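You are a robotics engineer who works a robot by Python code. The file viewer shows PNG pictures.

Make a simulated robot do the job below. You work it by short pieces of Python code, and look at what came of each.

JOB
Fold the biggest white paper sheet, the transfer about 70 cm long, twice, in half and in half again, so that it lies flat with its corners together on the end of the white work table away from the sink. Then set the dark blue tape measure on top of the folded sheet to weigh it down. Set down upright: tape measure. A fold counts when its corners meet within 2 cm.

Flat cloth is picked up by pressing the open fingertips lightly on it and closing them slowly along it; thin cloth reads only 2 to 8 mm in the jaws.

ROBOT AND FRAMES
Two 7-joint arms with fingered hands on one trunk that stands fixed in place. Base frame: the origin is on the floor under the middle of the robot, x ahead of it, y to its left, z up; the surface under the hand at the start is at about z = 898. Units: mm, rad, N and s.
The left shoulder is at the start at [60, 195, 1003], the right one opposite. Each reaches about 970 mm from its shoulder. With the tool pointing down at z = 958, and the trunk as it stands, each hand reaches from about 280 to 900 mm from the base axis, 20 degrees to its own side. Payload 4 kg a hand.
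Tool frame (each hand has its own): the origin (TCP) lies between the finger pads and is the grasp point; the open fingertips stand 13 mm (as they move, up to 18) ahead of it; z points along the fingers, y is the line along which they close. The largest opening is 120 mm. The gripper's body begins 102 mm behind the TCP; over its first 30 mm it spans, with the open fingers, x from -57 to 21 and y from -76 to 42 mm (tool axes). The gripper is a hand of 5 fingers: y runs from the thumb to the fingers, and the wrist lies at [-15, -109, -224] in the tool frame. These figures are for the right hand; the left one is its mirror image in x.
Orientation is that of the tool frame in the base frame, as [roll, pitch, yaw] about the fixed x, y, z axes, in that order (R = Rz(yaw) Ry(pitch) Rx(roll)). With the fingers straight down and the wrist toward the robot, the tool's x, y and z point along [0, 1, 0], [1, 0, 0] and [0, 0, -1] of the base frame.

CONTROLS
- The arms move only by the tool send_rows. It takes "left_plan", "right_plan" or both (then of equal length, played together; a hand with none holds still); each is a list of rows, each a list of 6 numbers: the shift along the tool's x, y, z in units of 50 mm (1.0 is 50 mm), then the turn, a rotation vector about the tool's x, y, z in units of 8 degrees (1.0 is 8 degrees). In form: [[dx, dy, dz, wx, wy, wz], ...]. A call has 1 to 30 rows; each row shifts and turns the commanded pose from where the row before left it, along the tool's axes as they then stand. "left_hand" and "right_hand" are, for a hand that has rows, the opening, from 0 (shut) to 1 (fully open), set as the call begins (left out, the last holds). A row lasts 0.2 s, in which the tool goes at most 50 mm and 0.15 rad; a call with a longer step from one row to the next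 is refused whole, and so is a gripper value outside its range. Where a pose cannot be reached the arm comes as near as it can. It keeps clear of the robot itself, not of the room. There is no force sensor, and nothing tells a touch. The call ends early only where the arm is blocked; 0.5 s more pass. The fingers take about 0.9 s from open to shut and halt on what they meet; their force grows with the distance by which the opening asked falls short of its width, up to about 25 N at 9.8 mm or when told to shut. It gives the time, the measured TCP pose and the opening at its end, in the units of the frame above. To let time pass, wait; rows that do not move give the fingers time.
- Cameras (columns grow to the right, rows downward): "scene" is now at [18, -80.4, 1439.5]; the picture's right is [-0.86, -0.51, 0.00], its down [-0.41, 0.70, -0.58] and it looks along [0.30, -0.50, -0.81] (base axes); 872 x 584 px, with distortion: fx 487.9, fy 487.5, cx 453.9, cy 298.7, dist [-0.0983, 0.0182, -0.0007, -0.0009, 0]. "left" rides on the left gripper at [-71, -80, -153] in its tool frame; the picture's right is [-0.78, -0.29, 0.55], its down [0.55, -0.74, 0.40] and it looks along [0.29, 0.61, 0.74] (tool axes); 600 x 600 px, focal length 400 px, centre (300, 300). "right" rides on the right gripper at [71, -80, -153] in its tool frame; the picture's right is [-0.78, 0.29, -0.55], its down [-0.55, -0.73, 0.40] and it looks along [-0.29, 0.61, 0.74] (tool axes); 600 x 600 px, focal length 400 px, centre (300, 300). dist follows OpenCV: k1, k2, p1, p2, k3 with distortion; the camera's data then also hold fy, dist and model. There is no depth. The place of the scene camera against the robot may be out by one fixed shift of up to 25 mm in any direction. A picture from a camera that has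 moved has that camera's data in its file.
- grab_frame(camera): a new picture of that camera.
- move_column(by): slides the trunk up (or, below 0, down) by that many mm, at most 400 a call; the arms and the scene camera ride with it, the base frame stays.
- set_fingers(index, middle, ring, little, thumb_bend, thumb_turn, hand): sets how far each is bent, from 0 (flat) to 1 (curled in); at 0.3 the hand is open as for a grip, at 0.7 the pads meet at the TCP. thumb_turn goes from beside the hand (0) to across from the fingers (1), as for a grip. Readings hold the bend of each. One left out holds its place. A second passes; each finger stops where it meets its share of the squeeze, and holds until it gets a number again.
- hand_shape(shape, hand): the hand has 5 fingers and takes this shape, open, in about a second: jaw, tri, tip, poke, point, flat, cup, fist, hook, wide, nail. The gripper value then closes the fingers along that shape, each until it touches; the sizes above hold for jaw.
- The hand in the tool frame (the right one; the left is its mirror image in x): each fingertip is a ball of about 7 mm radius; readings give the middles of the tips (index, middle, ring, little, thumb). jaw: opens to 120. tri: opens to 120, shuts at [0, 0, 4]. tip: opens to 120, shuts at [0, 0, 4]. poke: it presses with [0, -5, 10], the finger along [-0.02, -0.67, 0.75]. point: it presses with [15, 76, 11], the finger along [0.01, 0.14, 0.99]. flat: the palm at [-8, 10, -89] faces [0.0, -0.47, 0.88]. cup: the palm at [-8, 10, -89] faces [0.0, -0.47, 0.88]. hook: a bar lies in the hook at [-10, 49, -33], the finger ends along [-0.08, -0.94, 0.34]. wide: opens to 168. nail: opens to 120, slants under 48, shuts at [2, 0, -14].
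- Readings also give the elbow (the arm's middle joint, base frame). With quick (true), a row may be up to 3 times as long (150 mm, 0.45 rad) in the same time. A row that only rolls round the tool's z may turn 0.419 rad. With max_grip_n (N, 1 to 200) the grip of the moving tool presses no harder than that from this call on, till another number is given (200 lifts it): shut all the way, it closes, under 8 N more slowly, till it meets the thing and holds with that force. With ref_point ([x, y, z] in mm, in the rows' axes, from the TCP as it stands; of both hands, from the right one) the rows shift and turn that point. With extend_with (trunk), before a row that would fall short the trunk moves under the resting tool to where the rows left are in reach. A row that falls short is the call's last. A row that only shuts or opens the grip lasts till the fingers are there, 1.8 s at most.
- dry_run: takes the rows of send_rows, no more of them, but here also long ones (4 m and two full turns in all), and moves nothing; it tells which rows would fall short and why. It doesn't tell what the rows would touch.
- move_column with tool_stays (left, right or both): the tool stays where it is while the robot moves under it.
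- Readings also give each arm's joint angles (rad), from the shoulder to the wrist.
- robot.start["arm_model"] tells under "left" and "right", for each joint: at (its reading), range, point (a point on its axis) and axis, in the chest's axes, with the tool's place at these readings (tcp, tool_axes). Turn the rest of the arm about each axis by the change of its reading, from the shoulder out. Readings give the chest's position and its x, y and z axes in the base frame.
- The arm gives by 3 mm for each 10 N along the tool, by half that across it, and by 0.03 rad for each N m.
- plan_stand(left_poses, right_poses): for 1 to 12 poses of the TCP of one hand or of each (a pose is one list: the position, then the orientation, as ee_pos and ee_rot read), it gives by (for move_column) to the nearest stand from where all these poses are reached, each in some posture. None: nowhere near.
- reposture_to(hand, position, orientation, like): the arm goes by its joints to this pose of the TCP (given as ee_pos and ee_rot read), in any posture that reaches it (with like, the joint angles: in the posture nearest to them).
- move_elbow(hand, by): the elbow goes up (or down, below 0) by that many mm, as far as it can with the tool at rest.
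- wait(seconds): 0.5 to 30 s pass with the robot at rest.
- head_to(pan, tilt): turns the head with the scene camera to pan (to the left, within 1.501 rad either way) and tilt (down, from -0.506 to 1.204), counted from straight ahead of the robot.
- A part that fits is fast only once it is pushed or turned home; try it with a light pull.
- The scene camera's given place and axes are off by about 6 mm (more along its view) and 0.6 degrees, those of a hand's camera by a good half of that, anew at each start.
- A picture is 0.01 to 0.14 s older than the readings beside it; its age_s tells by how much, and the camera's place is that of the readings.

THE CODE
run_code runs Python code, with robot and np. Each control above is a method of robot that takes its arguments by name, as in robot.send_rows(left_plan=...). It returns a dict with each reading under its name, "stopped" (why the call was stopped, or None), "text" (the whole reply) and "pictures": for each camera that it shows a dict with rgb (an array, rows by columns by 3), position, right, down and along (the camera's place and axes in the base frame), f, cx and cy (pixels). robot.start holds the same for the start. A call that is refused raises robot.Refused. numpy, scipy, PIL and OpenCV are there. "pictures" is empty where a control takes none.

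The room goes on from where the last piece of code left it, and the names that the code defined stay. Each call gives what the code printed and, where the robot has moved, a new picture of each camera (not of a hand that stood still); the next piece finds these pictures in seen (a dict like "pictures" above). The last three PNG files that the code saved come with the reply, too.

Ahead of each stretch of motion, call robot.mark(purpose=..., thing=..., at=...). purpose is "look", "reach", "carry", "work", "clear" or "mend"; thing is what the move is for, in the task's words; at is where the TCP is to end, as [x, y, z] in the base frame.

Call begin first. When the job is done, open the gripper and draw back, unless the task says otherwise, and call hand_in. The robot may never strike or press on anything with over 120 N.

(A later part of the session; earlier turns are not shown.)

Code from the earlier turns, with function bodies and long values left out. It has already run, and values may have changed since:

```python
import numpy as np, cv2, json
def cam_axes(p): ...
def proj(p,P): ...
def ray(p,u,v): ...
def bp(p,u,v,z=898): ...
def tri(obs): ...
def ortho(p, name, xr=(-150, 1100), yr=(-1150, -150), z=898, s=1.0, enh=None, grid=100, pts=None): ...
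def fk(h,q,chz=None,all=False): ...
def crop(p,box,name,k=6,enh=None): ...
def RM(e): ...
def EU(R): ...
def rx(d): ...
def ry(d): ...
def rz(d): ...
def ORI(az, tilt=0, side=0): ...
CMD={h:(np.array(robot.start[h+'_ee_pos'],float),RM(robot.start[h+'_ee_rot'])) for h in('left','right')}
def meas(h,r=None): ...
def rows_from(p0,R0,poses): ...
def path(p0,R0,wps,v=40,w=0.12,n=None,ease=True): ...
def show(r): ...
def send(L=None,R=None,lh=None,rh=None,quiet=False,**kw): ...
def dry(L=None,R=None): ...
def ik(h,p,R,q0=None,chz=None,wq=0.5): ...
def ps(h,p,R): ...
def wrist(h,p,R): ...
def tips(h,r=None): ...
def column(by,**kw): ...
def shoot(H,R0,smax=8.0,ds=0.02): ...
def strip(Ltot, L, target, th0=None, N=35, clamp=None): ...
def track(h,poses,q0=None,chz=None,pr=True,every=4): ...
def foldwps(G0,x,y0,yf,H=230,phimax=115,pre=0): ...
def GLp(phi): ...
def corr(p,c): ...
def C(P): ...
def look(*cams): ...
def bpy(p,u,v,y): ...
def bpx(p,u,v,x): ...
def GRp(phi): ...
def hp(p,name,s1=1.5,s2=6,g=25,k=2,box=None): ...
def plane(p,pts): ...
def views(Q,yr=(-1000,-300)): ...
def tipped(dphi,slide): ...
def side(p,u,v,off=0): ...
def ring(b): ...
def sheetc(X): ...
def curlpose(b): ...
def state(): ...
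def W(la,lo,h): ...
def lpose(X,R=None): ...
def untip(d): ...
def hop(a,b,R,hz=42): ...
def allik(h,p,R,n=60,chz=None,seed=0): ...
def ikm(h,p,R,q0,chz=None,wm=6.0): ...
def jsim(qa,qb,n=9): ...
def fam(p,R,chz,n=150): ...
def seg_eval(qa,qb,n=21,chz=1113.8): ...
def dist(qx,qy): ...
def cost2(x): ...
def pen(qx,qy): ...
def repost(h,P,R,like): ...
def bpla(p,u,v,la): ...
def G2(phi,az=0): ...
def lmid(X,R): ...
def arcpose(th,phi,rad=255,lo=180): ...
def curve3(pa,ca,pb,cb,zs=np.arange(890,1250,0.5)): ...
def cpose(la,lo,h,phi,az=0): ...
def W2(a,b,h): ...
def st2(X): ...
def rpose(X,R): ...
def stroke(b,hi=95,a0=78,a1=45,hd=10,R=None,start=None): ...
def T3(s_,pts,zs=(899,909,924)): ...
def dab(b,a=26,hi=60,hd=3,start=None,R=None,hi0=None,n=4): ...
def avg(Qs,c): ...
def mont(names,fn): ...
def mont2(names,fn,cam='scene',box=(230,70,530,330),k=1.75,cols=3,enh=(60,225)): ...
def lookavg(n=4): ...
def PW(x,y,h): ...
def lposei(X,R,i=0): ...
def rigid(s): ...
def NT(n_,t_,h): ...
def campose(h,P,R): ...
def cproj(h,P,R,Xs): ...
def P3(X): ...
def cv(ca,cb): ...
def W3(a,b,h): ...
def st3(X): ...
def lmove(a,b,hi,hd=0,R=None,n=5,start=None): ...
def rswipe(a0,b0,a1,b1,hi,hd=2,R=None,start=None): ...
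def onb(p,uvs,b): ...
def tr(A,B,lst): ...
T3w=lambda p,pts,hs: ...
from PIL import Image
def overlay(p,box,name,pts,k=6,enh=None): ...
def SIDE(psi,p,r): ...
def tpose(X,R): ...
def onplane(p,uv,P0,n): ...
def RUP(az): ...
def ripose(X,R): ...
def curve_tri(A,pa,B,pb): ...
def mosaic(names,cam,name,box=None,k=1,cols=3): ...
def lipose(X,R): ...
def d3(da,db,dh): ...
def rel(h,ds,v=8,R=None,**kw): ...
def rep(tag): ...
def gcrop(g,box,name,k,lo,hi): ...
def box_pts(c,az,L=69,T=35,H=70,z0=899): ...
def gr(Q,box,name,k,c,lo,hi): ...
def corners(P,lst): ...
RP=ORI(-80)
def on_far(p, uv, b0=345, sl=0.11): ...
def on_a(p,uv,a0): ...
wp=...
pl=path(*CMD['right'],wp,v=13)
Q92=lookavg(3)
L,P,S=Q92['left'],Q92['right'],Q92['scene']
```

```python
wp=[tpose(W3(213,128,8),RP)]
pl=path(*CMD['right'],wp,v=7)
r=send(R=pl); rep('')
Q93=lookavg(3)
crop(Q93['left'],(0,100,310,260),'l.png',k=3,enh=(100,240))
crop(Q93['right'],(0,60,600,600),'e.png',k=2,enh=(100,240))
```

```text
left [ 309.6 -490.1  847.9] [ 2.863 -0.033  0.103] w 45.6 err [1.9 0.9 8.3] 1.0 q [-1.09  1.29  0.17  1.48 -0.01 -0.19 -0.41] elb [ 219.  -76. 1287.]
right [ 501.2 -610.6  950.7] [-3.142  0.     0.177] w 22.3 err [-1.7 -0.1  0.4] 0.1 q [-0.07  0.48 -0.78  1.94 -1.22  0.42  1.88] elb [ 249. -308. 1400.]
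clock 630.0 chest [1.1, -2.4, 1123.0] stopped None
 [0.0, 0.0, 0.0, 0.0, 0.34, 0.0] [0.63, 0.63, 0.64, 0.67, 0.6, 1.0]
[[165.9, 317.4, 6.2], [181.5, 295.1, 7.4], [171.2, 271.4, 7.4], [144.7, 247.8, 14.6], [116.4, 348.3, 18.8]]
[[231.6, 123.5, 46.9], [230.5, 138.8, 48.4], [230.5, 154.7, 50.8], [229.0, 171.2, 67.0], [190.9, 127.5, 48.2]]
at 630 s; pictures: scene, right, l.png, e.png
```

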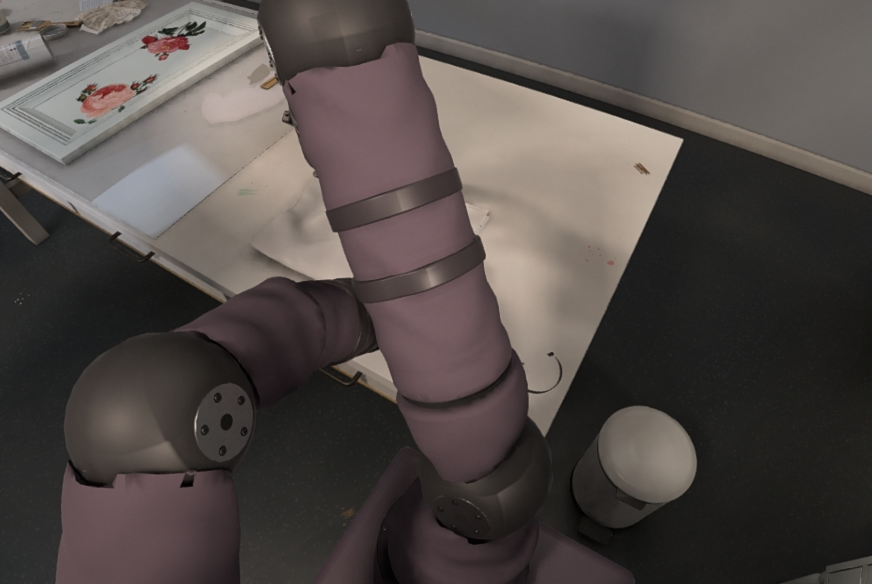

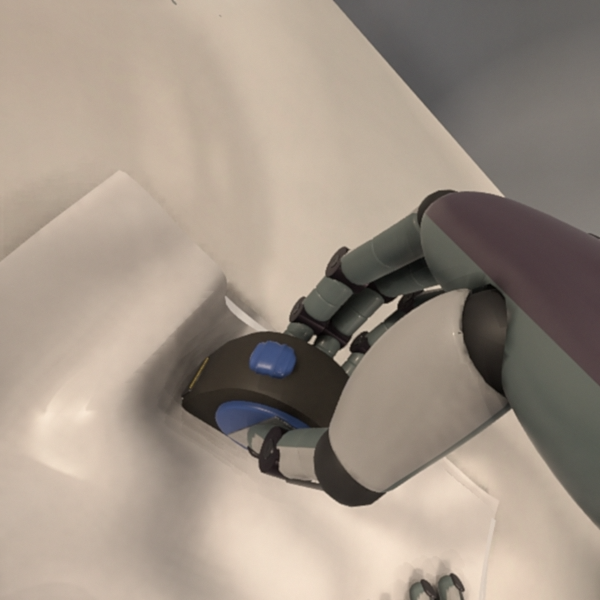

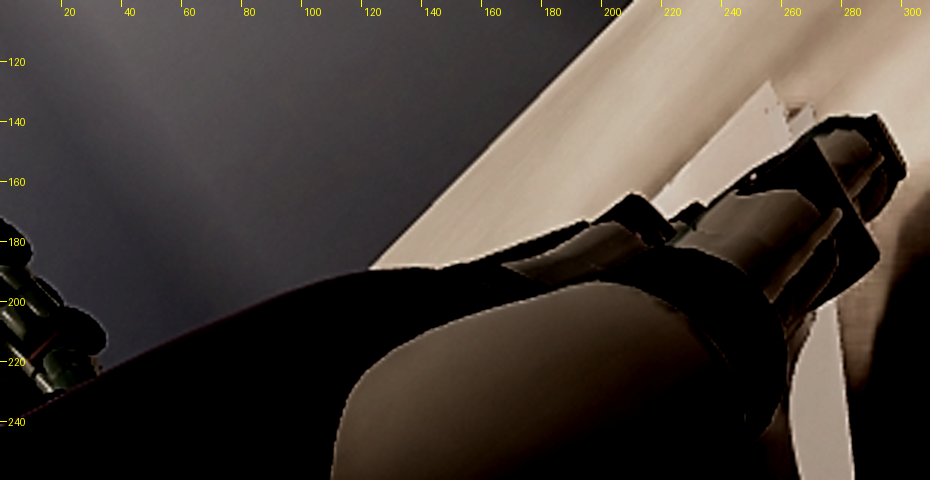

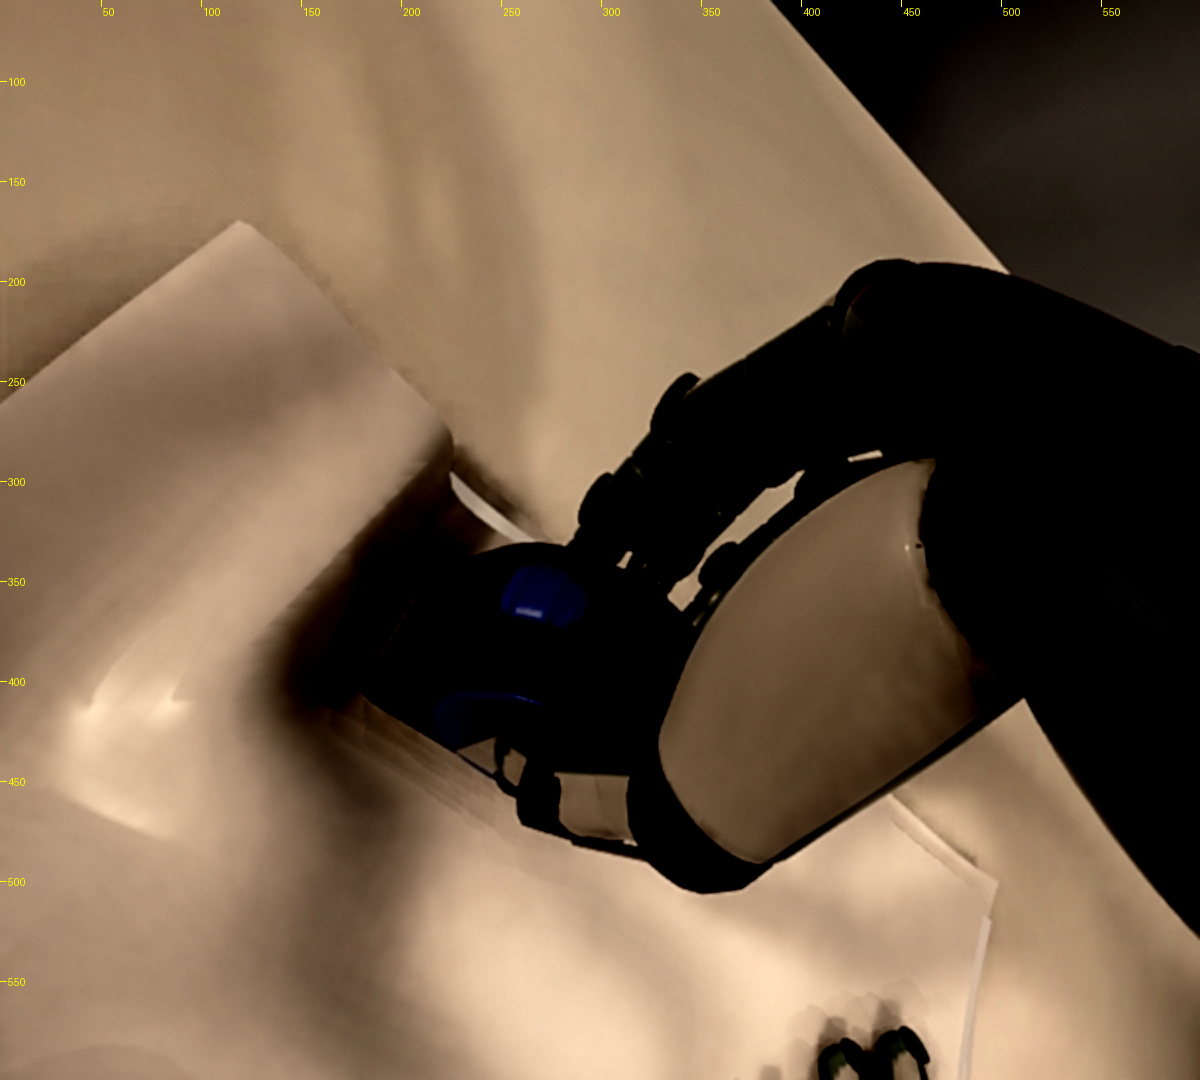

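```python
P=Q93['right']
T3w(P,[('c1top',(119,169)),('kink',(225,277)),('low',(225,298)),('cr1',(0,261)),('wall',(135,375))],[0,20,30,40,50,60])
tr(Q92['right'],P,[('c1top',(59,108),(119,169))])
crop(P,(420,430,530,600),'c.png',k=6,enh=(130,235))
crop(P,(90,140,290,340),'e.png',k=5,enh=(100,225))
```

```text
c1top [[307.0, -4.0, 0.0], [290.0, 1.0, 20.0], [281.0, 4.0, 30.0], [273.0, 7.0, 40.0], [264.0, 10.0, 50.0], [256.0, 13.0, 60.0]]
kink [[285.0, 82.0, 0.0], [270.0, 80.0, 20.0], [262.0, 78.0, 30.0], [255.0, 77.0, 40.0], [248.0, 76.0, 50.0], [240.0, 75.0, 60.0]]
low [[271.0, 89.0, 0.0], [258.0, 86.0, 20.0], [251.0, 84.0, 30.0], [244.0, 82.0, 40.0], [238.0, 81.0, 50.0], [231.0, 79.0, 60.0]]
cr1 [[220.0, -10.0, 0.0], [211.0, -4.0, 20.0], [207.0, -0.0, 30.0], [202.0, 3.0, 40.0], [198.0, 6.0, 50.0], [194.0, 9.0, 60.0]]
wall [[204.0, 69.0, 0.0], [197.0, 67.0, 20.0], [193.0, 67.0, 30.0], [190.0, 66.0, 40.0], [186.0, 66.0, 50.0], [183.0, 65.0, 60.0]]
c1top [261.9  12.2  56.5] [[-4.6, 3.9], [4.2, -3.8]]
at 630 s; pictures: c.png, e.png
```

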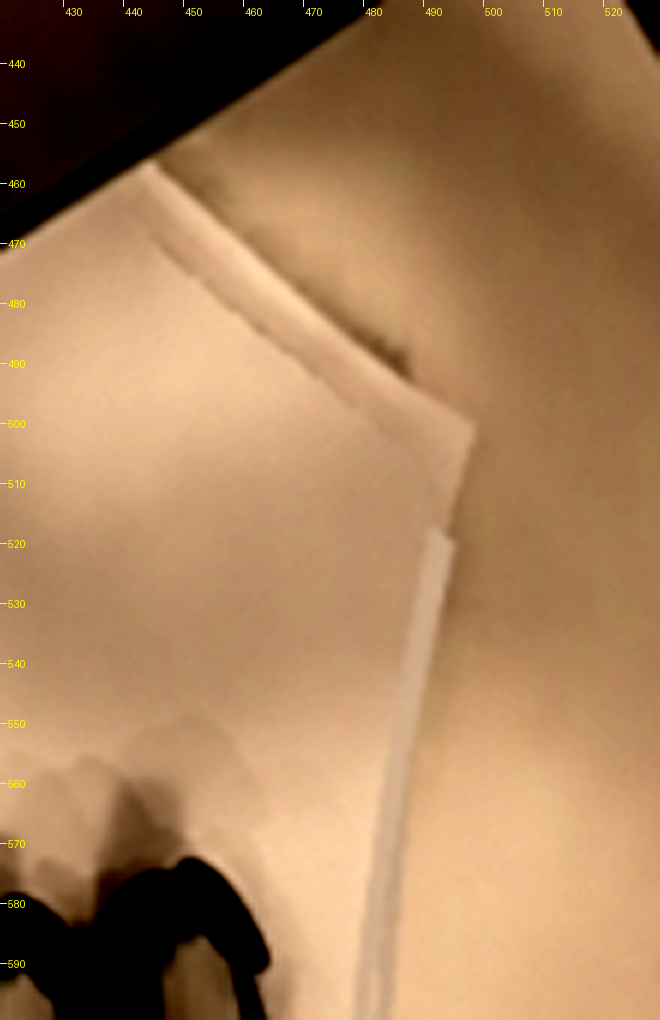

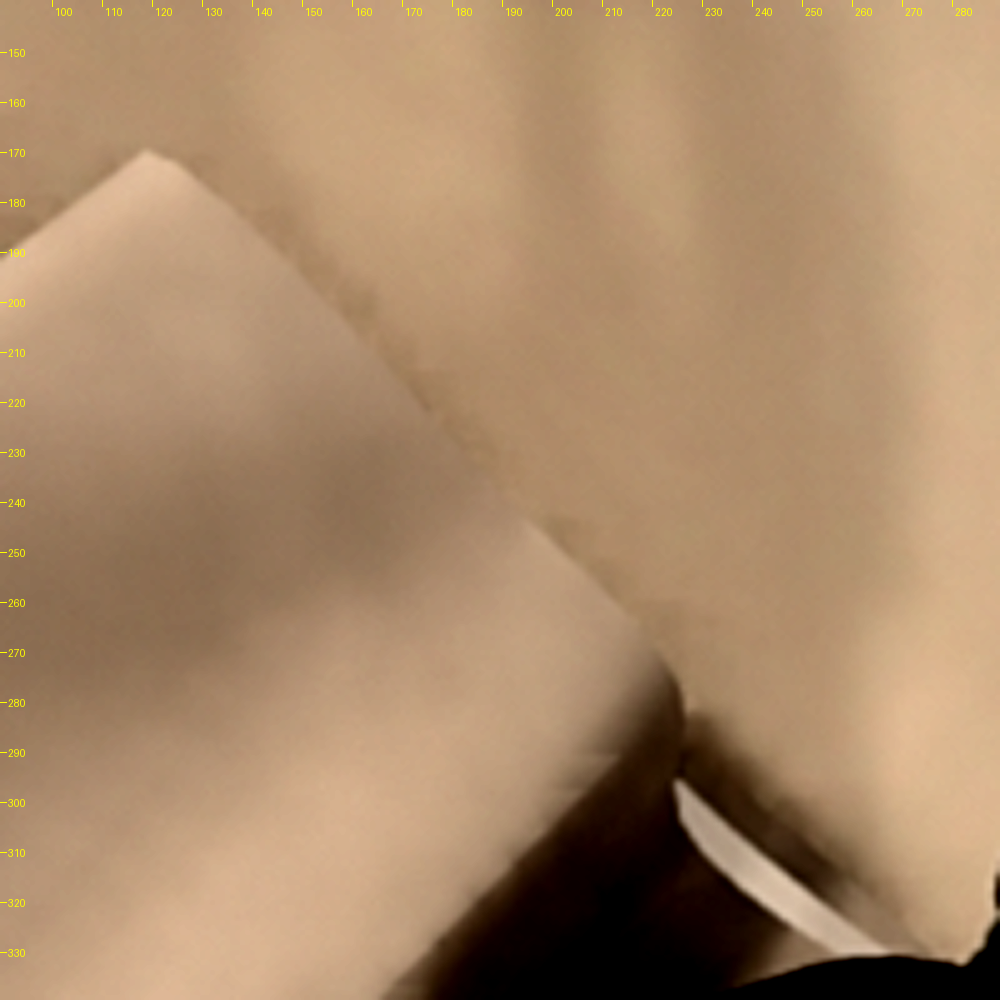

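```python
tgt=tpose(W3(213,129,1.5),RP)
robot.mark(purpose='carry',thing='dark blue tape measure',at=tgt[0].round().tolist())
pl=path(*CMD['right'],[tgt],v=2.5)
r=send(R=pl)
Q94=lookavg(2)
robot.mark(purpose='clear',thing='dark blue tape measure',at=tgt[0].round().tolist())
r=send(R=[tgt]*3,rh=0.46); rep('')
Q95=lookavg(3)
a=Q94['right']['rgb'][230:520,100:400]; b=Q95['right']['rgb'][230:520,100:400]
Image.fromarray(cv2.resize(np.hstack([a,b]),None,fx=2,fy=2,interpolation=cv2.INTER_CUBIC)).save('t.png')
crop(Q95['left'],(0,100,310,260),'l.png',k=3,enh=(100,240))
```

```text
left [ 309.6 -490.   848. ] [ 2.865 -0.033  0.103] w 45.6 err [1.9 1.  8.4] 0.9 q [-1.09  1.29  0.17  1.48 -0.01 -0.18 -0.41] elb [ 219.  -76. 1287.]
right [ 502.  -611.6  946.5] [-3.142  0.     0.177] w 22.3 err [ 0.1 -0.9  2.7] 0.1 q [-0.07  0.5  -0.79  1.94 -1.23  0.41  1.9 ] elb [ 256. -311. 1397.]
clock 631.1 chest [1.0, -2.2, 1123.1] stopped None
left [ 309.6 -490.1  848. ] [ 2.862 -0.03   0.1  ] w 45.6 err [1.9 0.9 8.4] 1.0 q [-1.09  1.29  0.17  1.48 -0.01 -0.18 -0.41] elb [ 219.  -76. 1287.]
right [ 501.5 -611.9  944.6] [-3.142e+00  2.000e-03  1.770e-01] w 55.1 err [-0.4 -1.2  0.8] 0.2 q [-0.07  0.5  -0.79  1.94 -1.23  0.4   1.9 ] elb [ 255. -310. 1396.]
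clock 632.4 chest [1.1, -2.2, 1123.0] stopped None
 [0.0, 0.0, 0.0, 0.0, 0.34, 0.0] [0.51, 0.52, 0.52, 0.51, 0.52, 1.0]
[[165.8, 317.5, 6.4], [181.4, 295.3, 7.6], [171.2, 271.5, 7.6], [144.8, 247.8, 14.6], [116.2, 348.2, 19.1]]
[[249.4, 121.5, 40.6], [248.8, 138.3, 41.6], [250.5, 155.9, 45.8], [253.4, 170.2, 61.3], [178.7, 128.1, 41.3]]
at 632 s; pictures: scene, right, t.png, l.png
```

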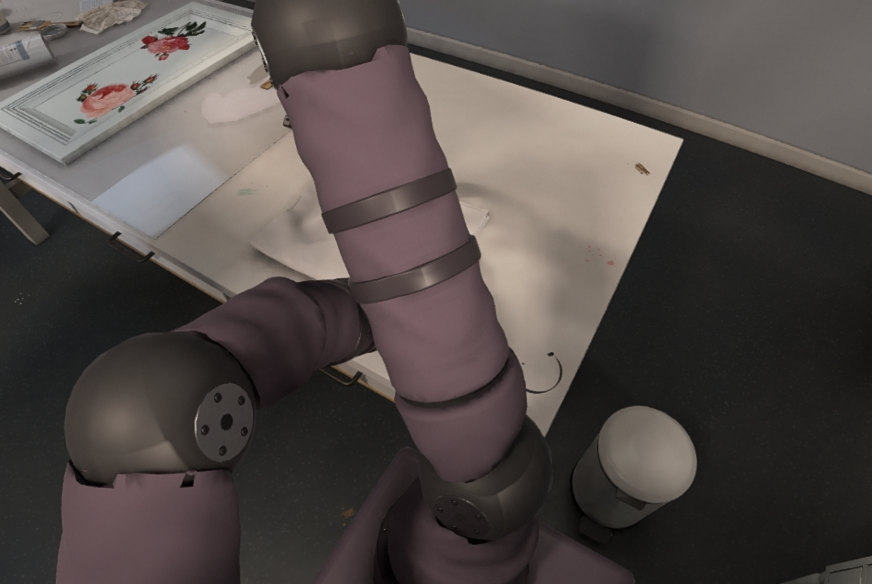

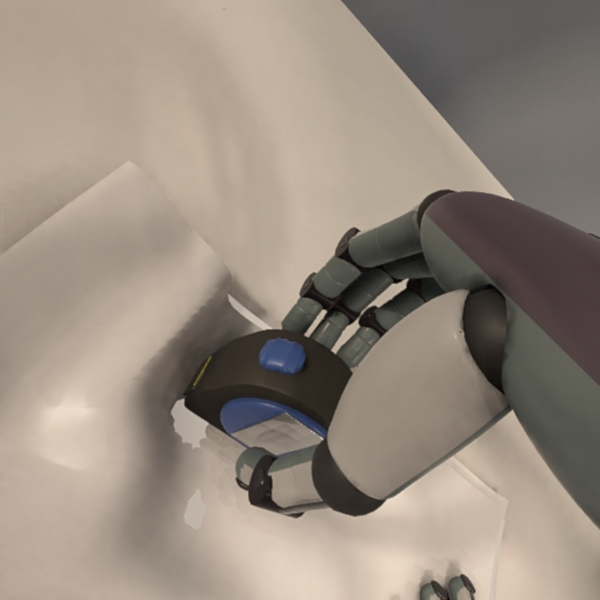

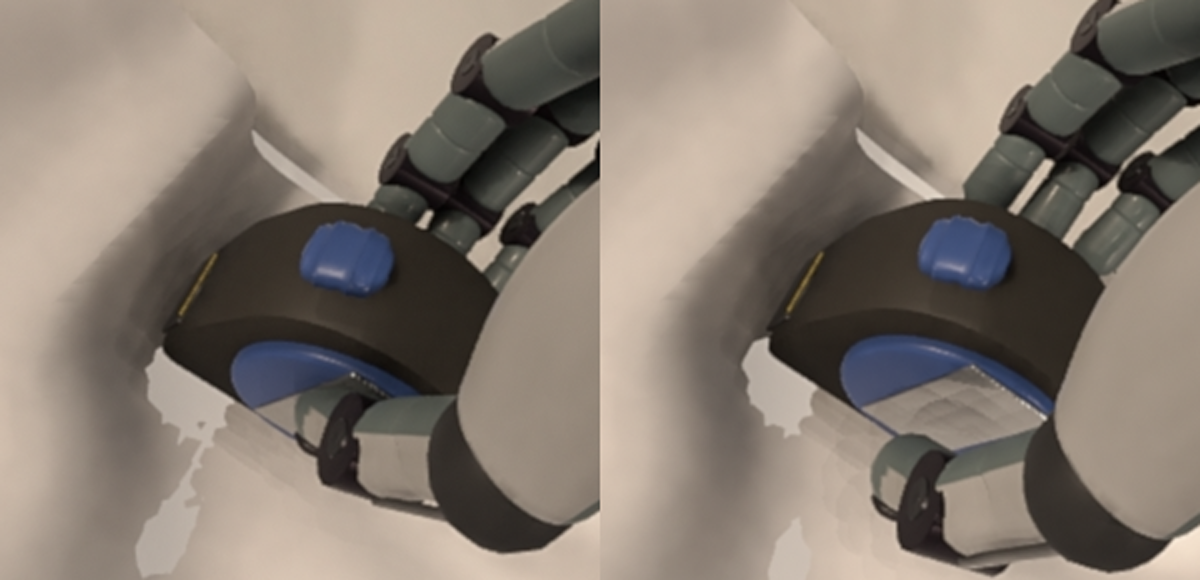

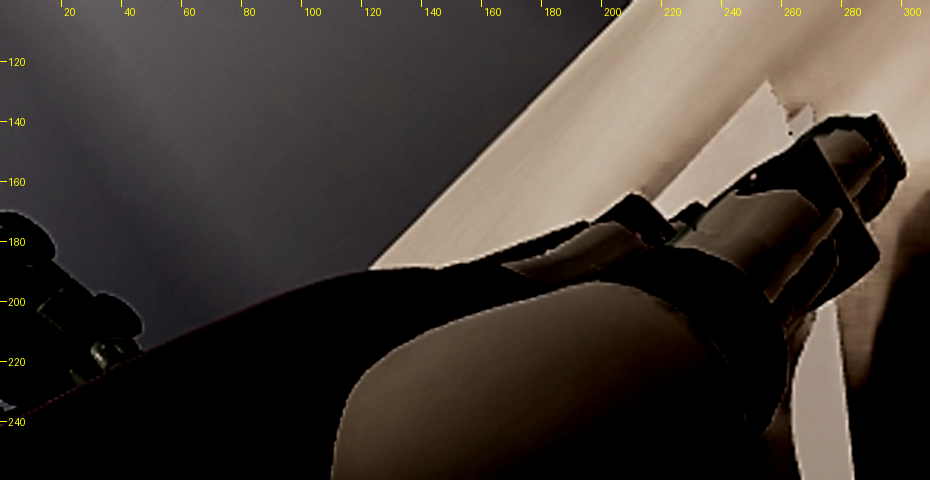

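```python
robot.mark(purpose='clear',thing='folded white sheet',at=(CMD['left'][0]+[0,0,22]).round().tolist())
r=send(L=rel('left',[(0,0,22)],v=3.5)); rep('')
Q96=lookavg(4)
def two(A,B,box,name,k,lo,hi):
    a=A['rgb'][box[1]:box[3],box[0]:box[2]]; b=B['rgb'][box[1]:box[3],box[0]:box[2]]
    im=cv2.resize(np.hstack([a,b]),None,fx=k,fy=k,interpolation=cv2.INTER_CUBIC)
    Image.fromarray(np.clip((im.astype(float)-lo)*255/(hi-lo),0,255).astype(np.uint8)).save(name)
two(Q95['right'],Q96['right'],(430,440,530,600),'c.png',6,130,235)
Image.fromarray(Q96['left']['rgb']).save('l.png')
```

```text
left [ 309.2 -490.6  867. ] [ 2.882 -0.03   0.101] w 45.3 err [1.5 0.4 5.4] 0.4 q [-1.1   1.25  0.15  1.48  0.   -0.13 -0.39] elb [ 208.  -76. 1301.]
right [ 501.4 -612.1  944.6] [-3.142e+00  2.000e-03  1.770e-01] w 55.1 err [-0.5 -1.4  0.8] 0.2 q [-0.07  0.5  -0.79  1.94 -1.23  0.4   1.9 ] elb [ 256. -312. 1398.]
clock 634.5 chest [1.2, -2.5, 1123.0] stopped None
 [0.0, 0.0, 0.0, 0.0, 0.34, 0.0] [0.51, 0.52, 0.52, 0.51, 0.52, 1.0]
[[167.5, 317.1, 22.6], [181.2, 294.9, 20.1], [171.9, 271.9, 24.0], [146.5, 248.2, 32.0], [118.0, 348.7, 36.9]]
[[249.5, 121.6, 40.6], [249.0, 138.4, 41.6], [250.7, 156.0, 45.8], [253.6, 170.4, 61.3], [178.9, 128.2, 41.3]]
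at 634 s; pictures: scene, left, c.png, l.png
```

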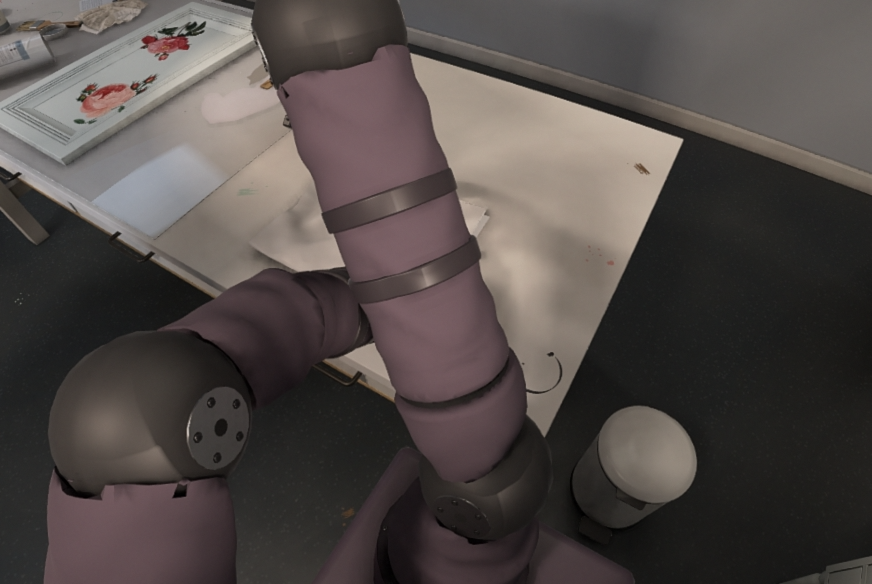

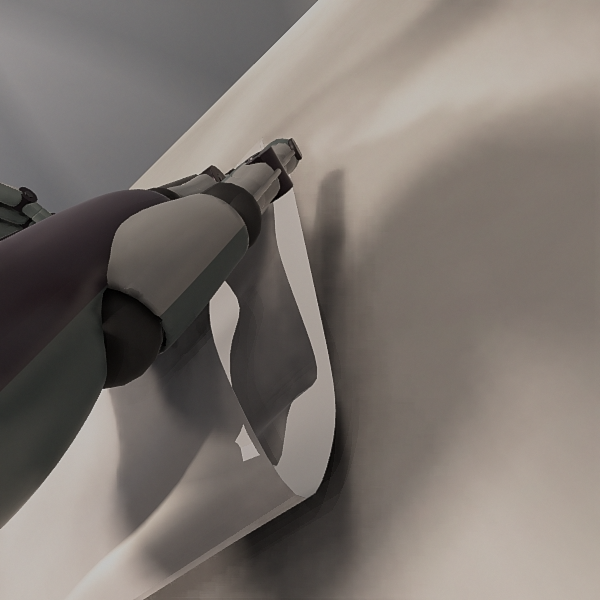

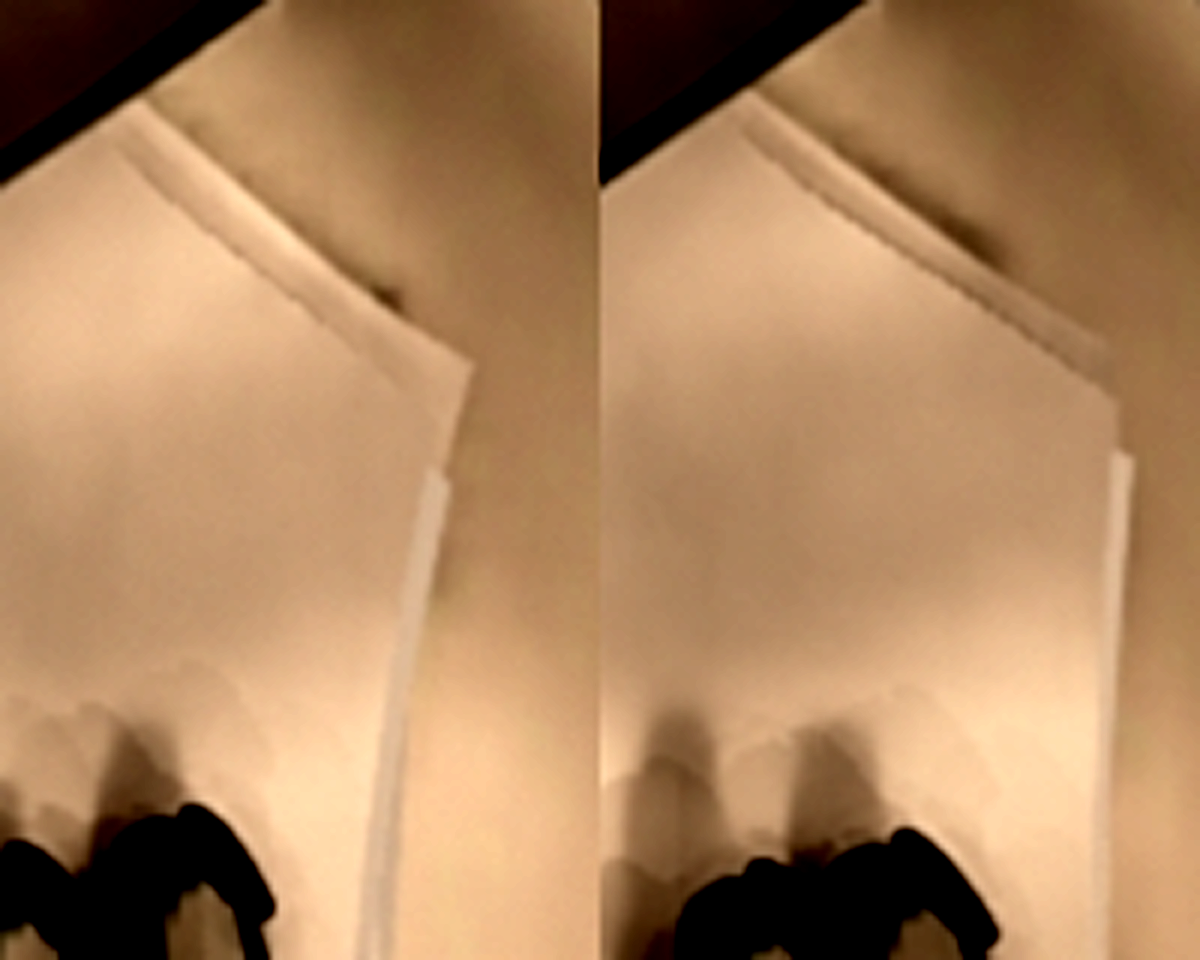

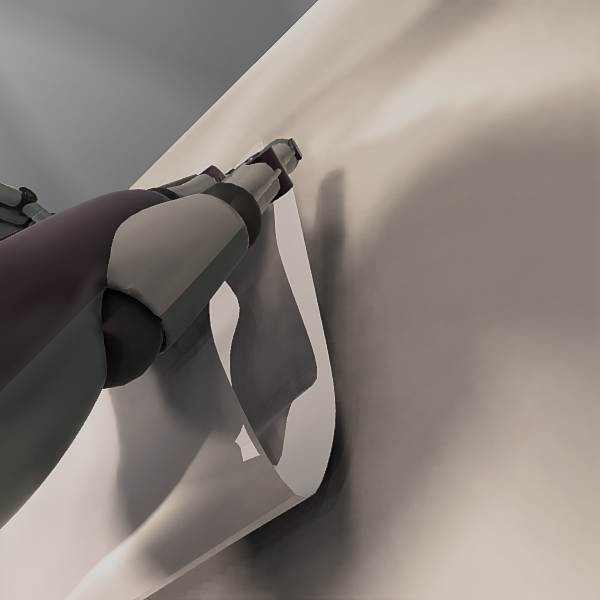

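```python
robot.mark(purpose='clear',thing='folded white sheet',at=(CMD['left'][0]+[0,0,45]).round().tolist())
r=send(L=rel('left',[(0,0,45)],v=7)); rep('')
Q97=lookavg(4)
two(Q96['right'],Q97['right'],(430,440,530,600),'c.png',6,130,235)
crop(Q97['scene'],(455,185,515,255),'s.png',k=12,enh=(110,200))
```

```text
left [ 309.  -489.5  911.9] [ 2.882 -0.03   0.101] w 45.3 err [1.3 1.5 5.3] 0.4 q [-1.13  1.17  0.14  1.49  0.02 -0.07 -0.38] elb [ 198.  -59. 1330.]
right [ 501.4 -612.1  944.6] [-3.142e+00  2.000e-03  1.770e-01] w 55.1 err [-0.5 -1.4  0.8] 0.2 q [-0.07  0.5  -0.79  1.94 -1.23  0.4   1.9 ] elb [ 256. -312. 1398.]
clock 636.8 chest [1.2, -2.5, 1123.0] stopped None
 [0.0, 0.0, 0.0, 0.0, 0.34, 0.0] [0.51, 0.52, 0.52, 0.51, 0.52, 1.0]
[[166.4, 317.1, 67.5], [180.1, 294.9, 65.0], [170.8, 271.9, 68.9], [145.3, 248.3, 76.9], [116.9, 348.7, 81.8]]
[[249.5, 121.6, 40.6], [249.0, 138.4, 41.6], [250.7, 156.0, 45.8], [253.6, 170.4, 61.3], [178.9, 128.2, 41.3]]
at 637 s; pictures: scene, left, c.png, s.png
```

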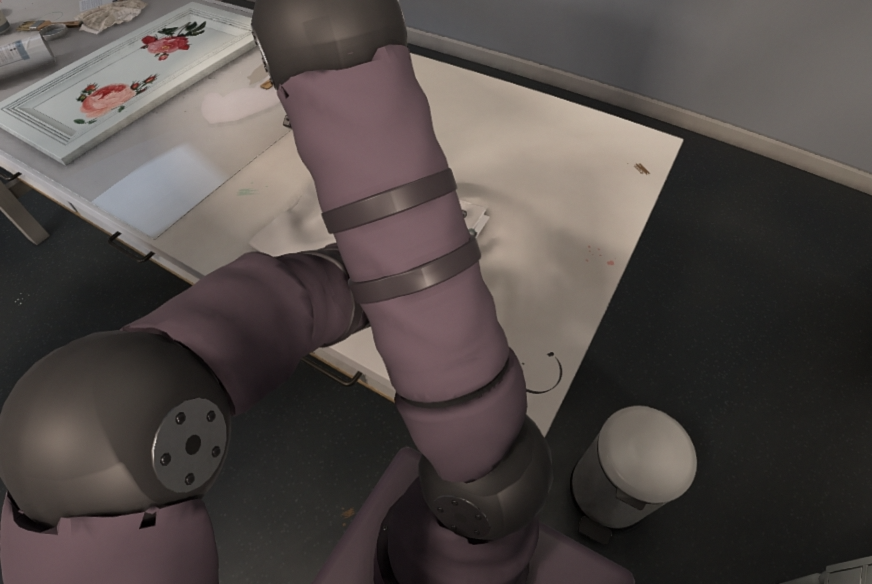

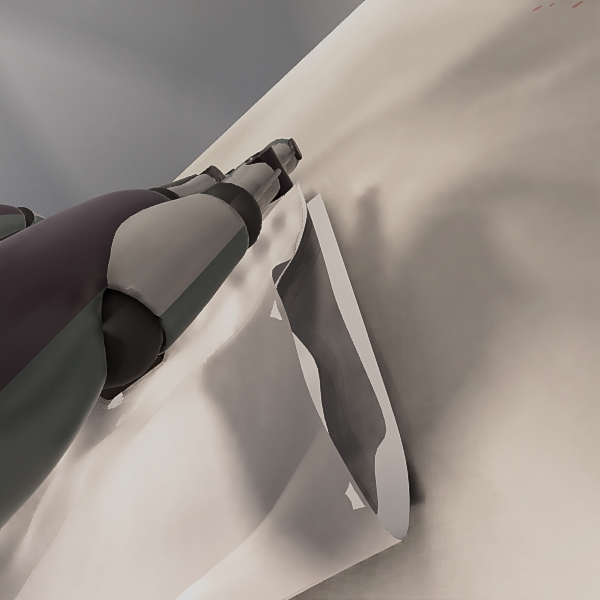

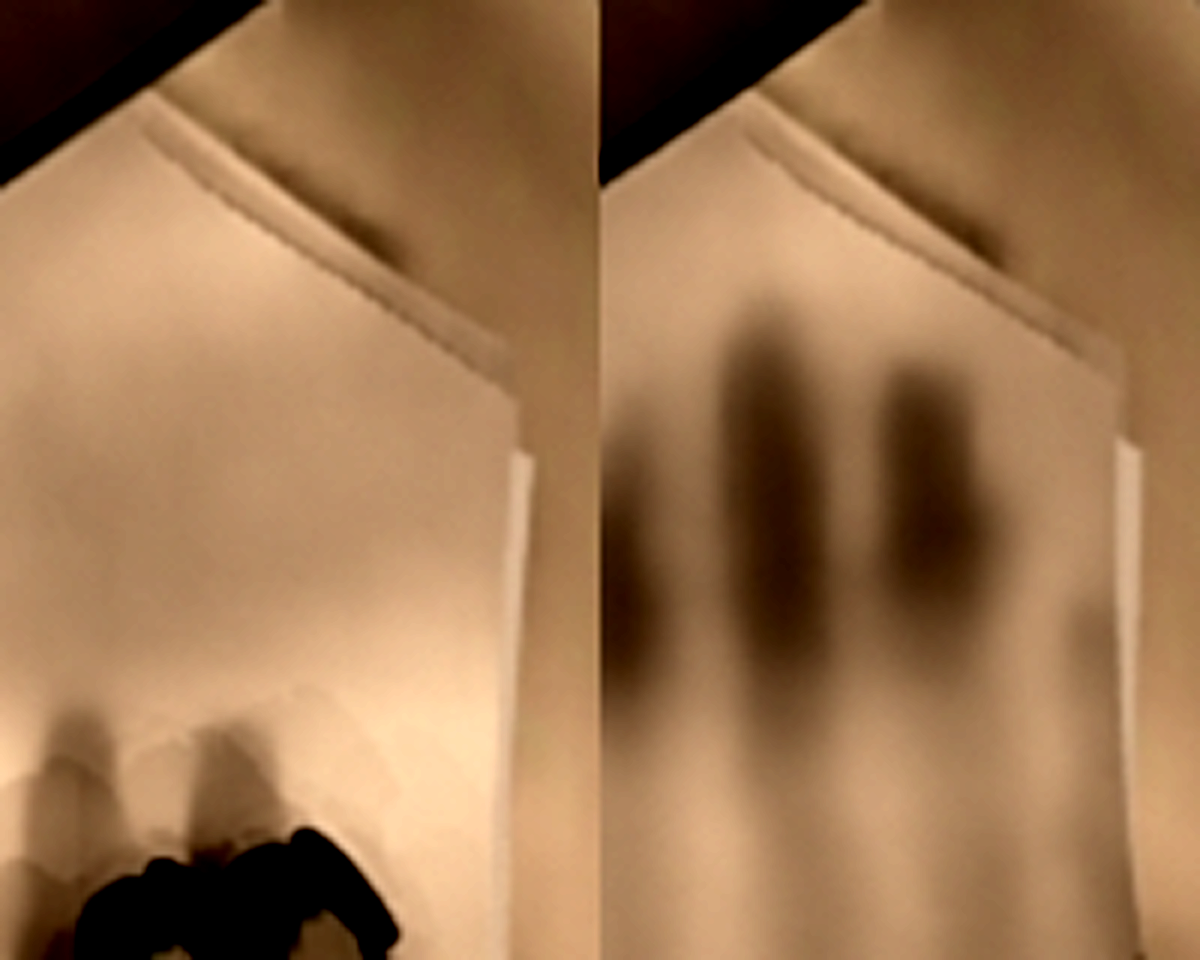

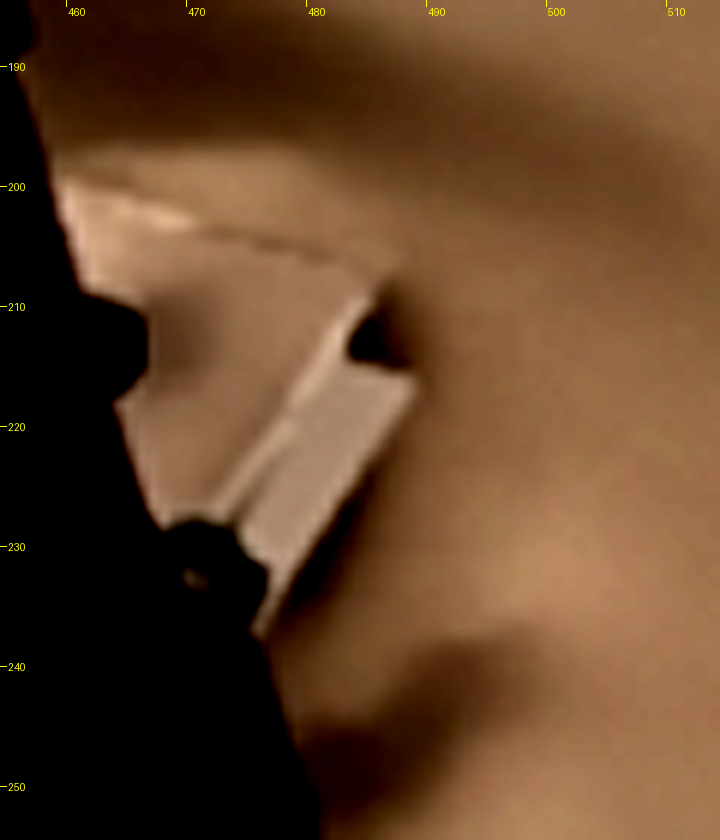

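```python
Q97=lookavg(8)
crop(Q97['left'],(260,160,350,300),'l.png',k=8,enh=(90,220))
crop(Q97['right'],(485,475,540,540),'c.png',k=14,enh=(150,215))
crop(Q97['scene'],(470,198,498,226),'s.png',k=28,enh=(120,195))
```

```text
at 637 s; pictures: l.png, c.png, s.png
```

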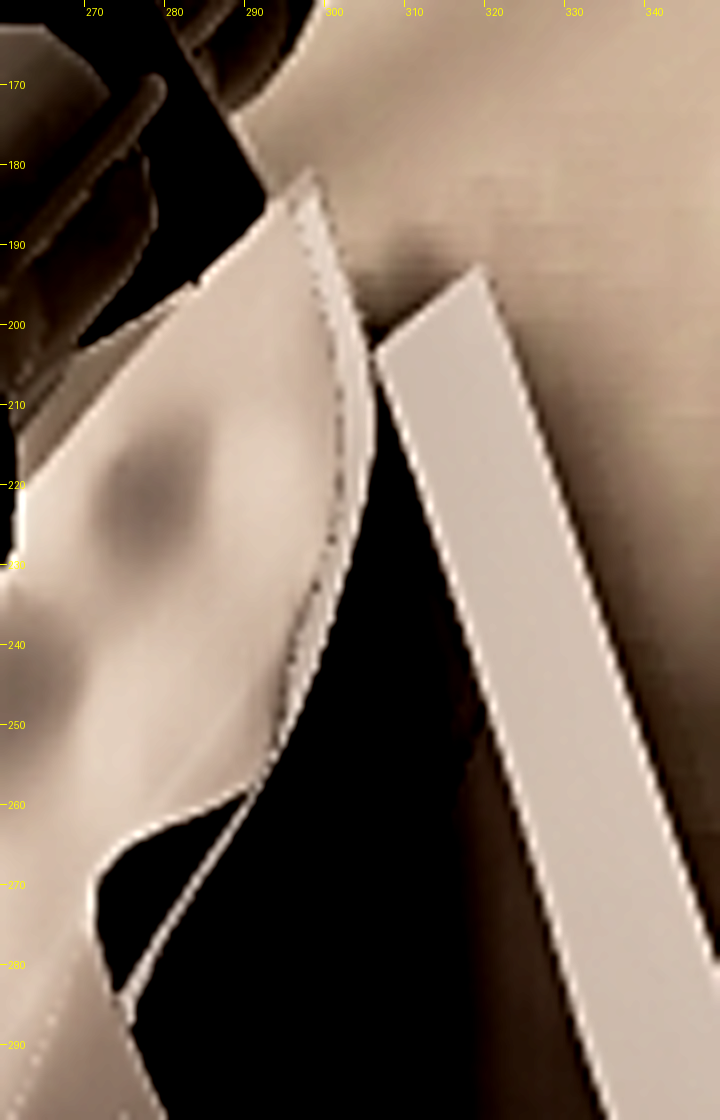

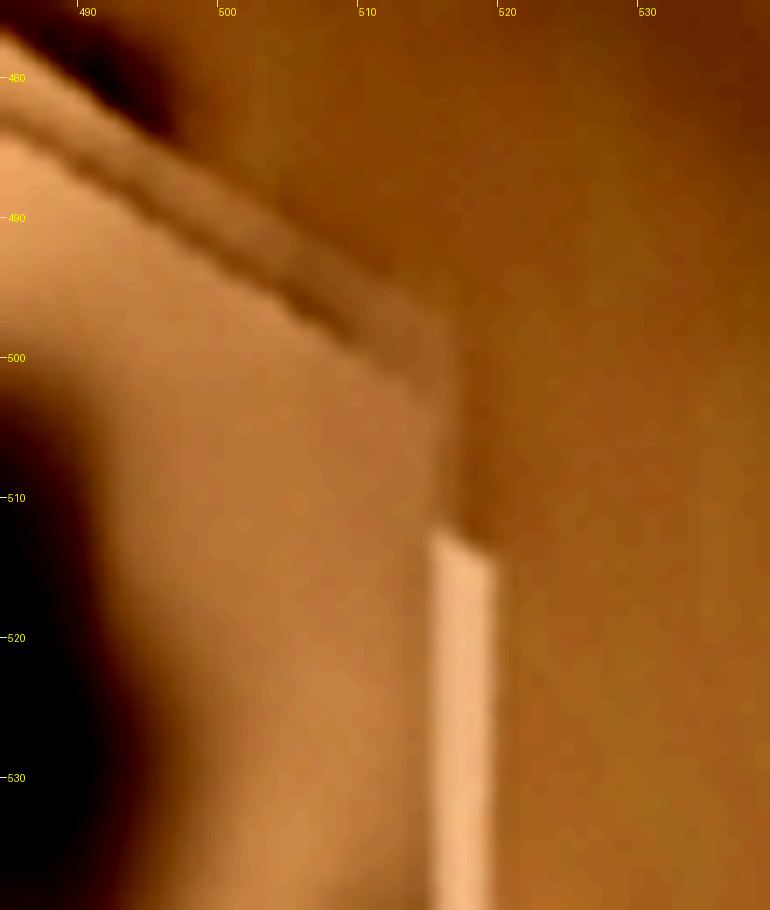

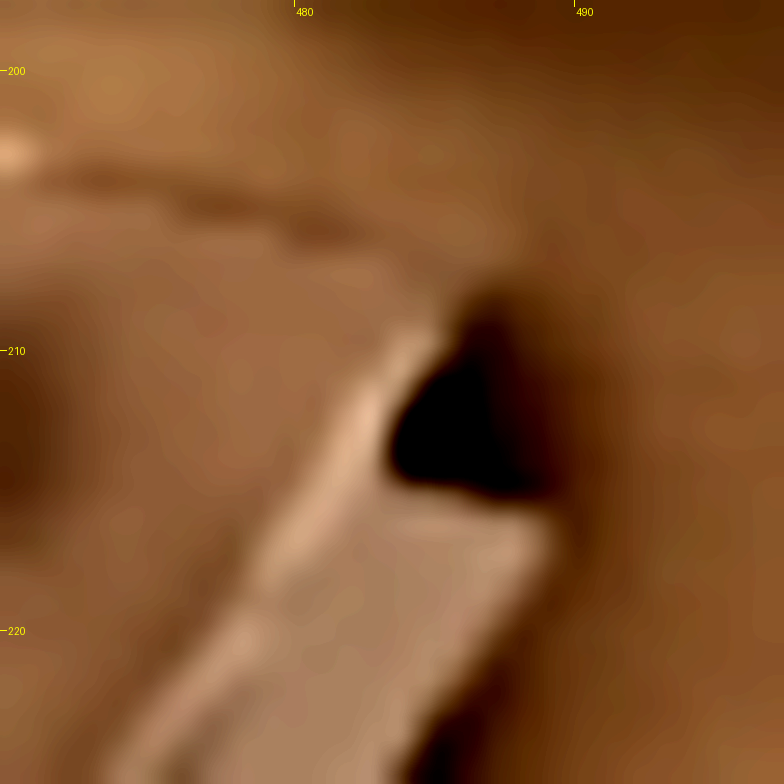

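```python
L,P,S=Q97['left'],Q97['right'],Q97['scene']
obs={'B1':[(L,319.5,192.3),(P,520,514.3),(S,489.7,215.8)],
     'T1':[(L,298,180),(P,517,497.5),(S,487.5,205.7)],
     'B2':[(L,295,184),(P,515.3,503),(S,484.5,207.7)],
     'T2':[(L,299,183),(S,485.7,209)]}
def c4(obs):
    X={}
    for n,o in obs.items():
        t=tri(o); X[n]=np.array(st3(t[0])); print(n,X[n],np.round(t[1],1).tolist())
    ns=list(X); print({a+'-'+b:(round(float(np.linalg.norm(X[a]-X[b])),1),round(float(np.linalg.norm((X[a]-X[b])[:2])),1)) for i,a in enumerate(ns) for b in ns[i+1:]})
c4(obs)
for nm,pts,b0 in [('B2',[(300,198),(302,220),(292,257),(273,267),(272,278),(290,325),(310,390),(340,455),(375,513),(400,542)],333),('B1',[(350,280),(385,390),(408,470),(408,525)],345)]:
    print(nm,[on_far(L,uv,b0).round().tolist() for uv in pts])
```

```text
B1 [242.7 347.4   5.2] [[-2.8, -4.9], [-7.8, 3.4], [0.8, -0.6]]
T1 [253.1 338.3  16.1] [[-0.9, 1.1], [1.0, -0.4], [0.4, 0.4]]
B2 [247.2 334.7  16.8] [[-0.4, 2.0], [0.8, 0.6], [0.6, -0.3]]
T2 [241.1 338.5  18.9] [[-1.1, 0.5], [0.4, 0.2]]
{'B1-T1': (17.6, 13.8), 'B1-B2': (17.8, 13.5), 'B1-T2': (16.4, 9.0), 'T1-B2': (6.9, 6.9), 'T1-T2': (12.3, 12.0), 'B2-T2': (7.5, 7.2)}
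B2 [[237.0, 332.0, 10.0], [193.0, 327.0, 16.0], [121.0, 320.0, 38.0], [93.0, 316.0, 56.0], [83.0, 315.0, 57.0], [59.0, 313.0, 49.0], [31.0, 310.0, 42.0], [10.0, 307.0, 30.0], [-4.0, 306.0, 15.0], [-10.0, 305.0, 2.0]]
B1 [[128.0, 332.0, -4.0], [44.0, 323.0, 1.0], [7.0, 319.0, 5.0], [-15.0, 317.0, 20.0]]
at 637 s; pictures: none, as the robot has not moved
```

```python
obs={'B1':[(L,319.5,192.3),(S,489.7,215.8)],
     'T1':[(L,298,180),(S,487.5,205.7)],
     'B2':[(L,295,184),(S,484.5,207.7)],
     'T2':[(L,299,183),(S,485.7,209)]}
c4(obs)
print(proj(P,W3(244,345,0)), proj(P,W3(247,345,-2)), proj(P,W3(241,338.5,18.9)),proj(P,W3(239,339,14)))
tr(P,S,[('T2?',(520,514.3),(485.7,209)),('T2??',(520,514.3),(483,213))])
tr(P,L,[('T2?',(520,514.3),(299,183)),('T2??',(520,514.3),(301,188))])
Image.fromarray(P['rgb']).save('r.png')
```

```text
B1 [246.7 345.7  -1.2] [[-0.9, 0.3], [0.3, 0.2]]
T1 [252.8 338.5  16.8] [[-1.1, 0.5], [0.5, 0.3]]
B2 [242.7 335.5  19.9] [[-1.0, 0.5], [0.4, 0.2]]
T2 [241.1 338.5  18.9] [[-1.1, 0.5], [0.4, 0.2]]
{'B1-T1': (20.3, 9.4), 'B1-B2': (23.8, 11.0), 'B1-T2': (22.1, 9.1), 'T1-B2': (11.0, 10.5), 'T1-T2': (11.9, 11.7), 'B2-T2': (3.5, 3.4)}
[503.47608257 514.39954919] [500.90900674 510.1474543 ] [522.74841008 515.09632769] [516.63964499 518.4497913 ]
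T2? [241.5 337.3  18.1] [[0.6, -0.6], [-0.1, 0.3]]
T2?? [237.8 335.3  16.1] [[-3.9, 3.9], [0.8, -1.9]]
T2? [241.9 338.9  17.5] [[1.2, -0.2], [0.3, 1.0]]
T2?? [241.2 338.4  15.6] [[-1.9, 0.5], [-0.5, -1.6]]
at 637 s; pictures: r.png
```

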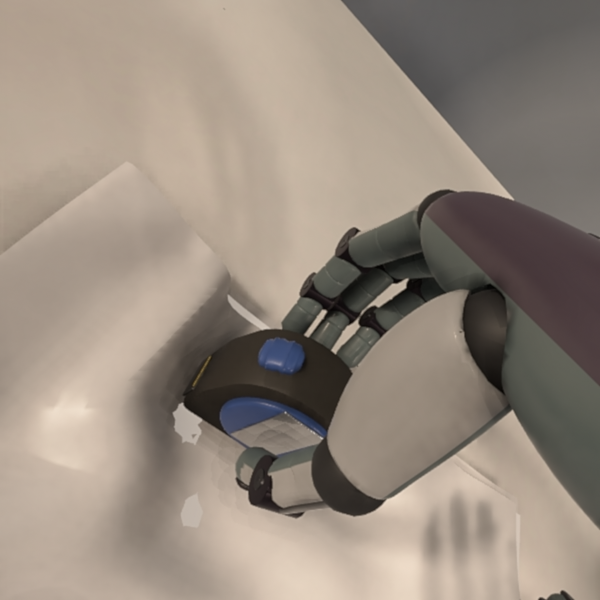

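```python
crop(L,(250,160,430,560),'l.png',k=3,enh=(20,170))
crop(L,(270,170,350,320),'l2.png',k=7,enh=(25,140))
for nm,pts,b0 in [('T1',[(298,180),(303,195),(306,203),(316,235),(330,282),(345,325),(362,365),(377,400),(386,428)],339),('T2',[(299,183),(304,197),(306,213),(302,235),(293,258),(276,287)],338.5)]:
    print(nm,[on_far(L,uv,b0).round().tolist() for uv in pts])
```

```text
T1 [[249.0, 340.0, 18.0], [224.0, 337.0, 16.0], [212.0, 336.0, 15.0], [168.0, 331.0, 13.0], [117.0, 325.0, 12.0], [84.0, 322.0, 9.0], [62.0, 319.0, 3.0], [44.0, 317.0, -2.0], [30.0, 316.0, -2.0]]
T2 [[247.0, 339.0, 16.0], [224.0, 336.0, 14.0], [192.0, 333.0, 18.0], [145.0, 328.0, 31.0], [105.0, 323.0, 46.0], [66.0, 319.0, 63.0]]
at 637 s; pictures: l.png, l2.png
```

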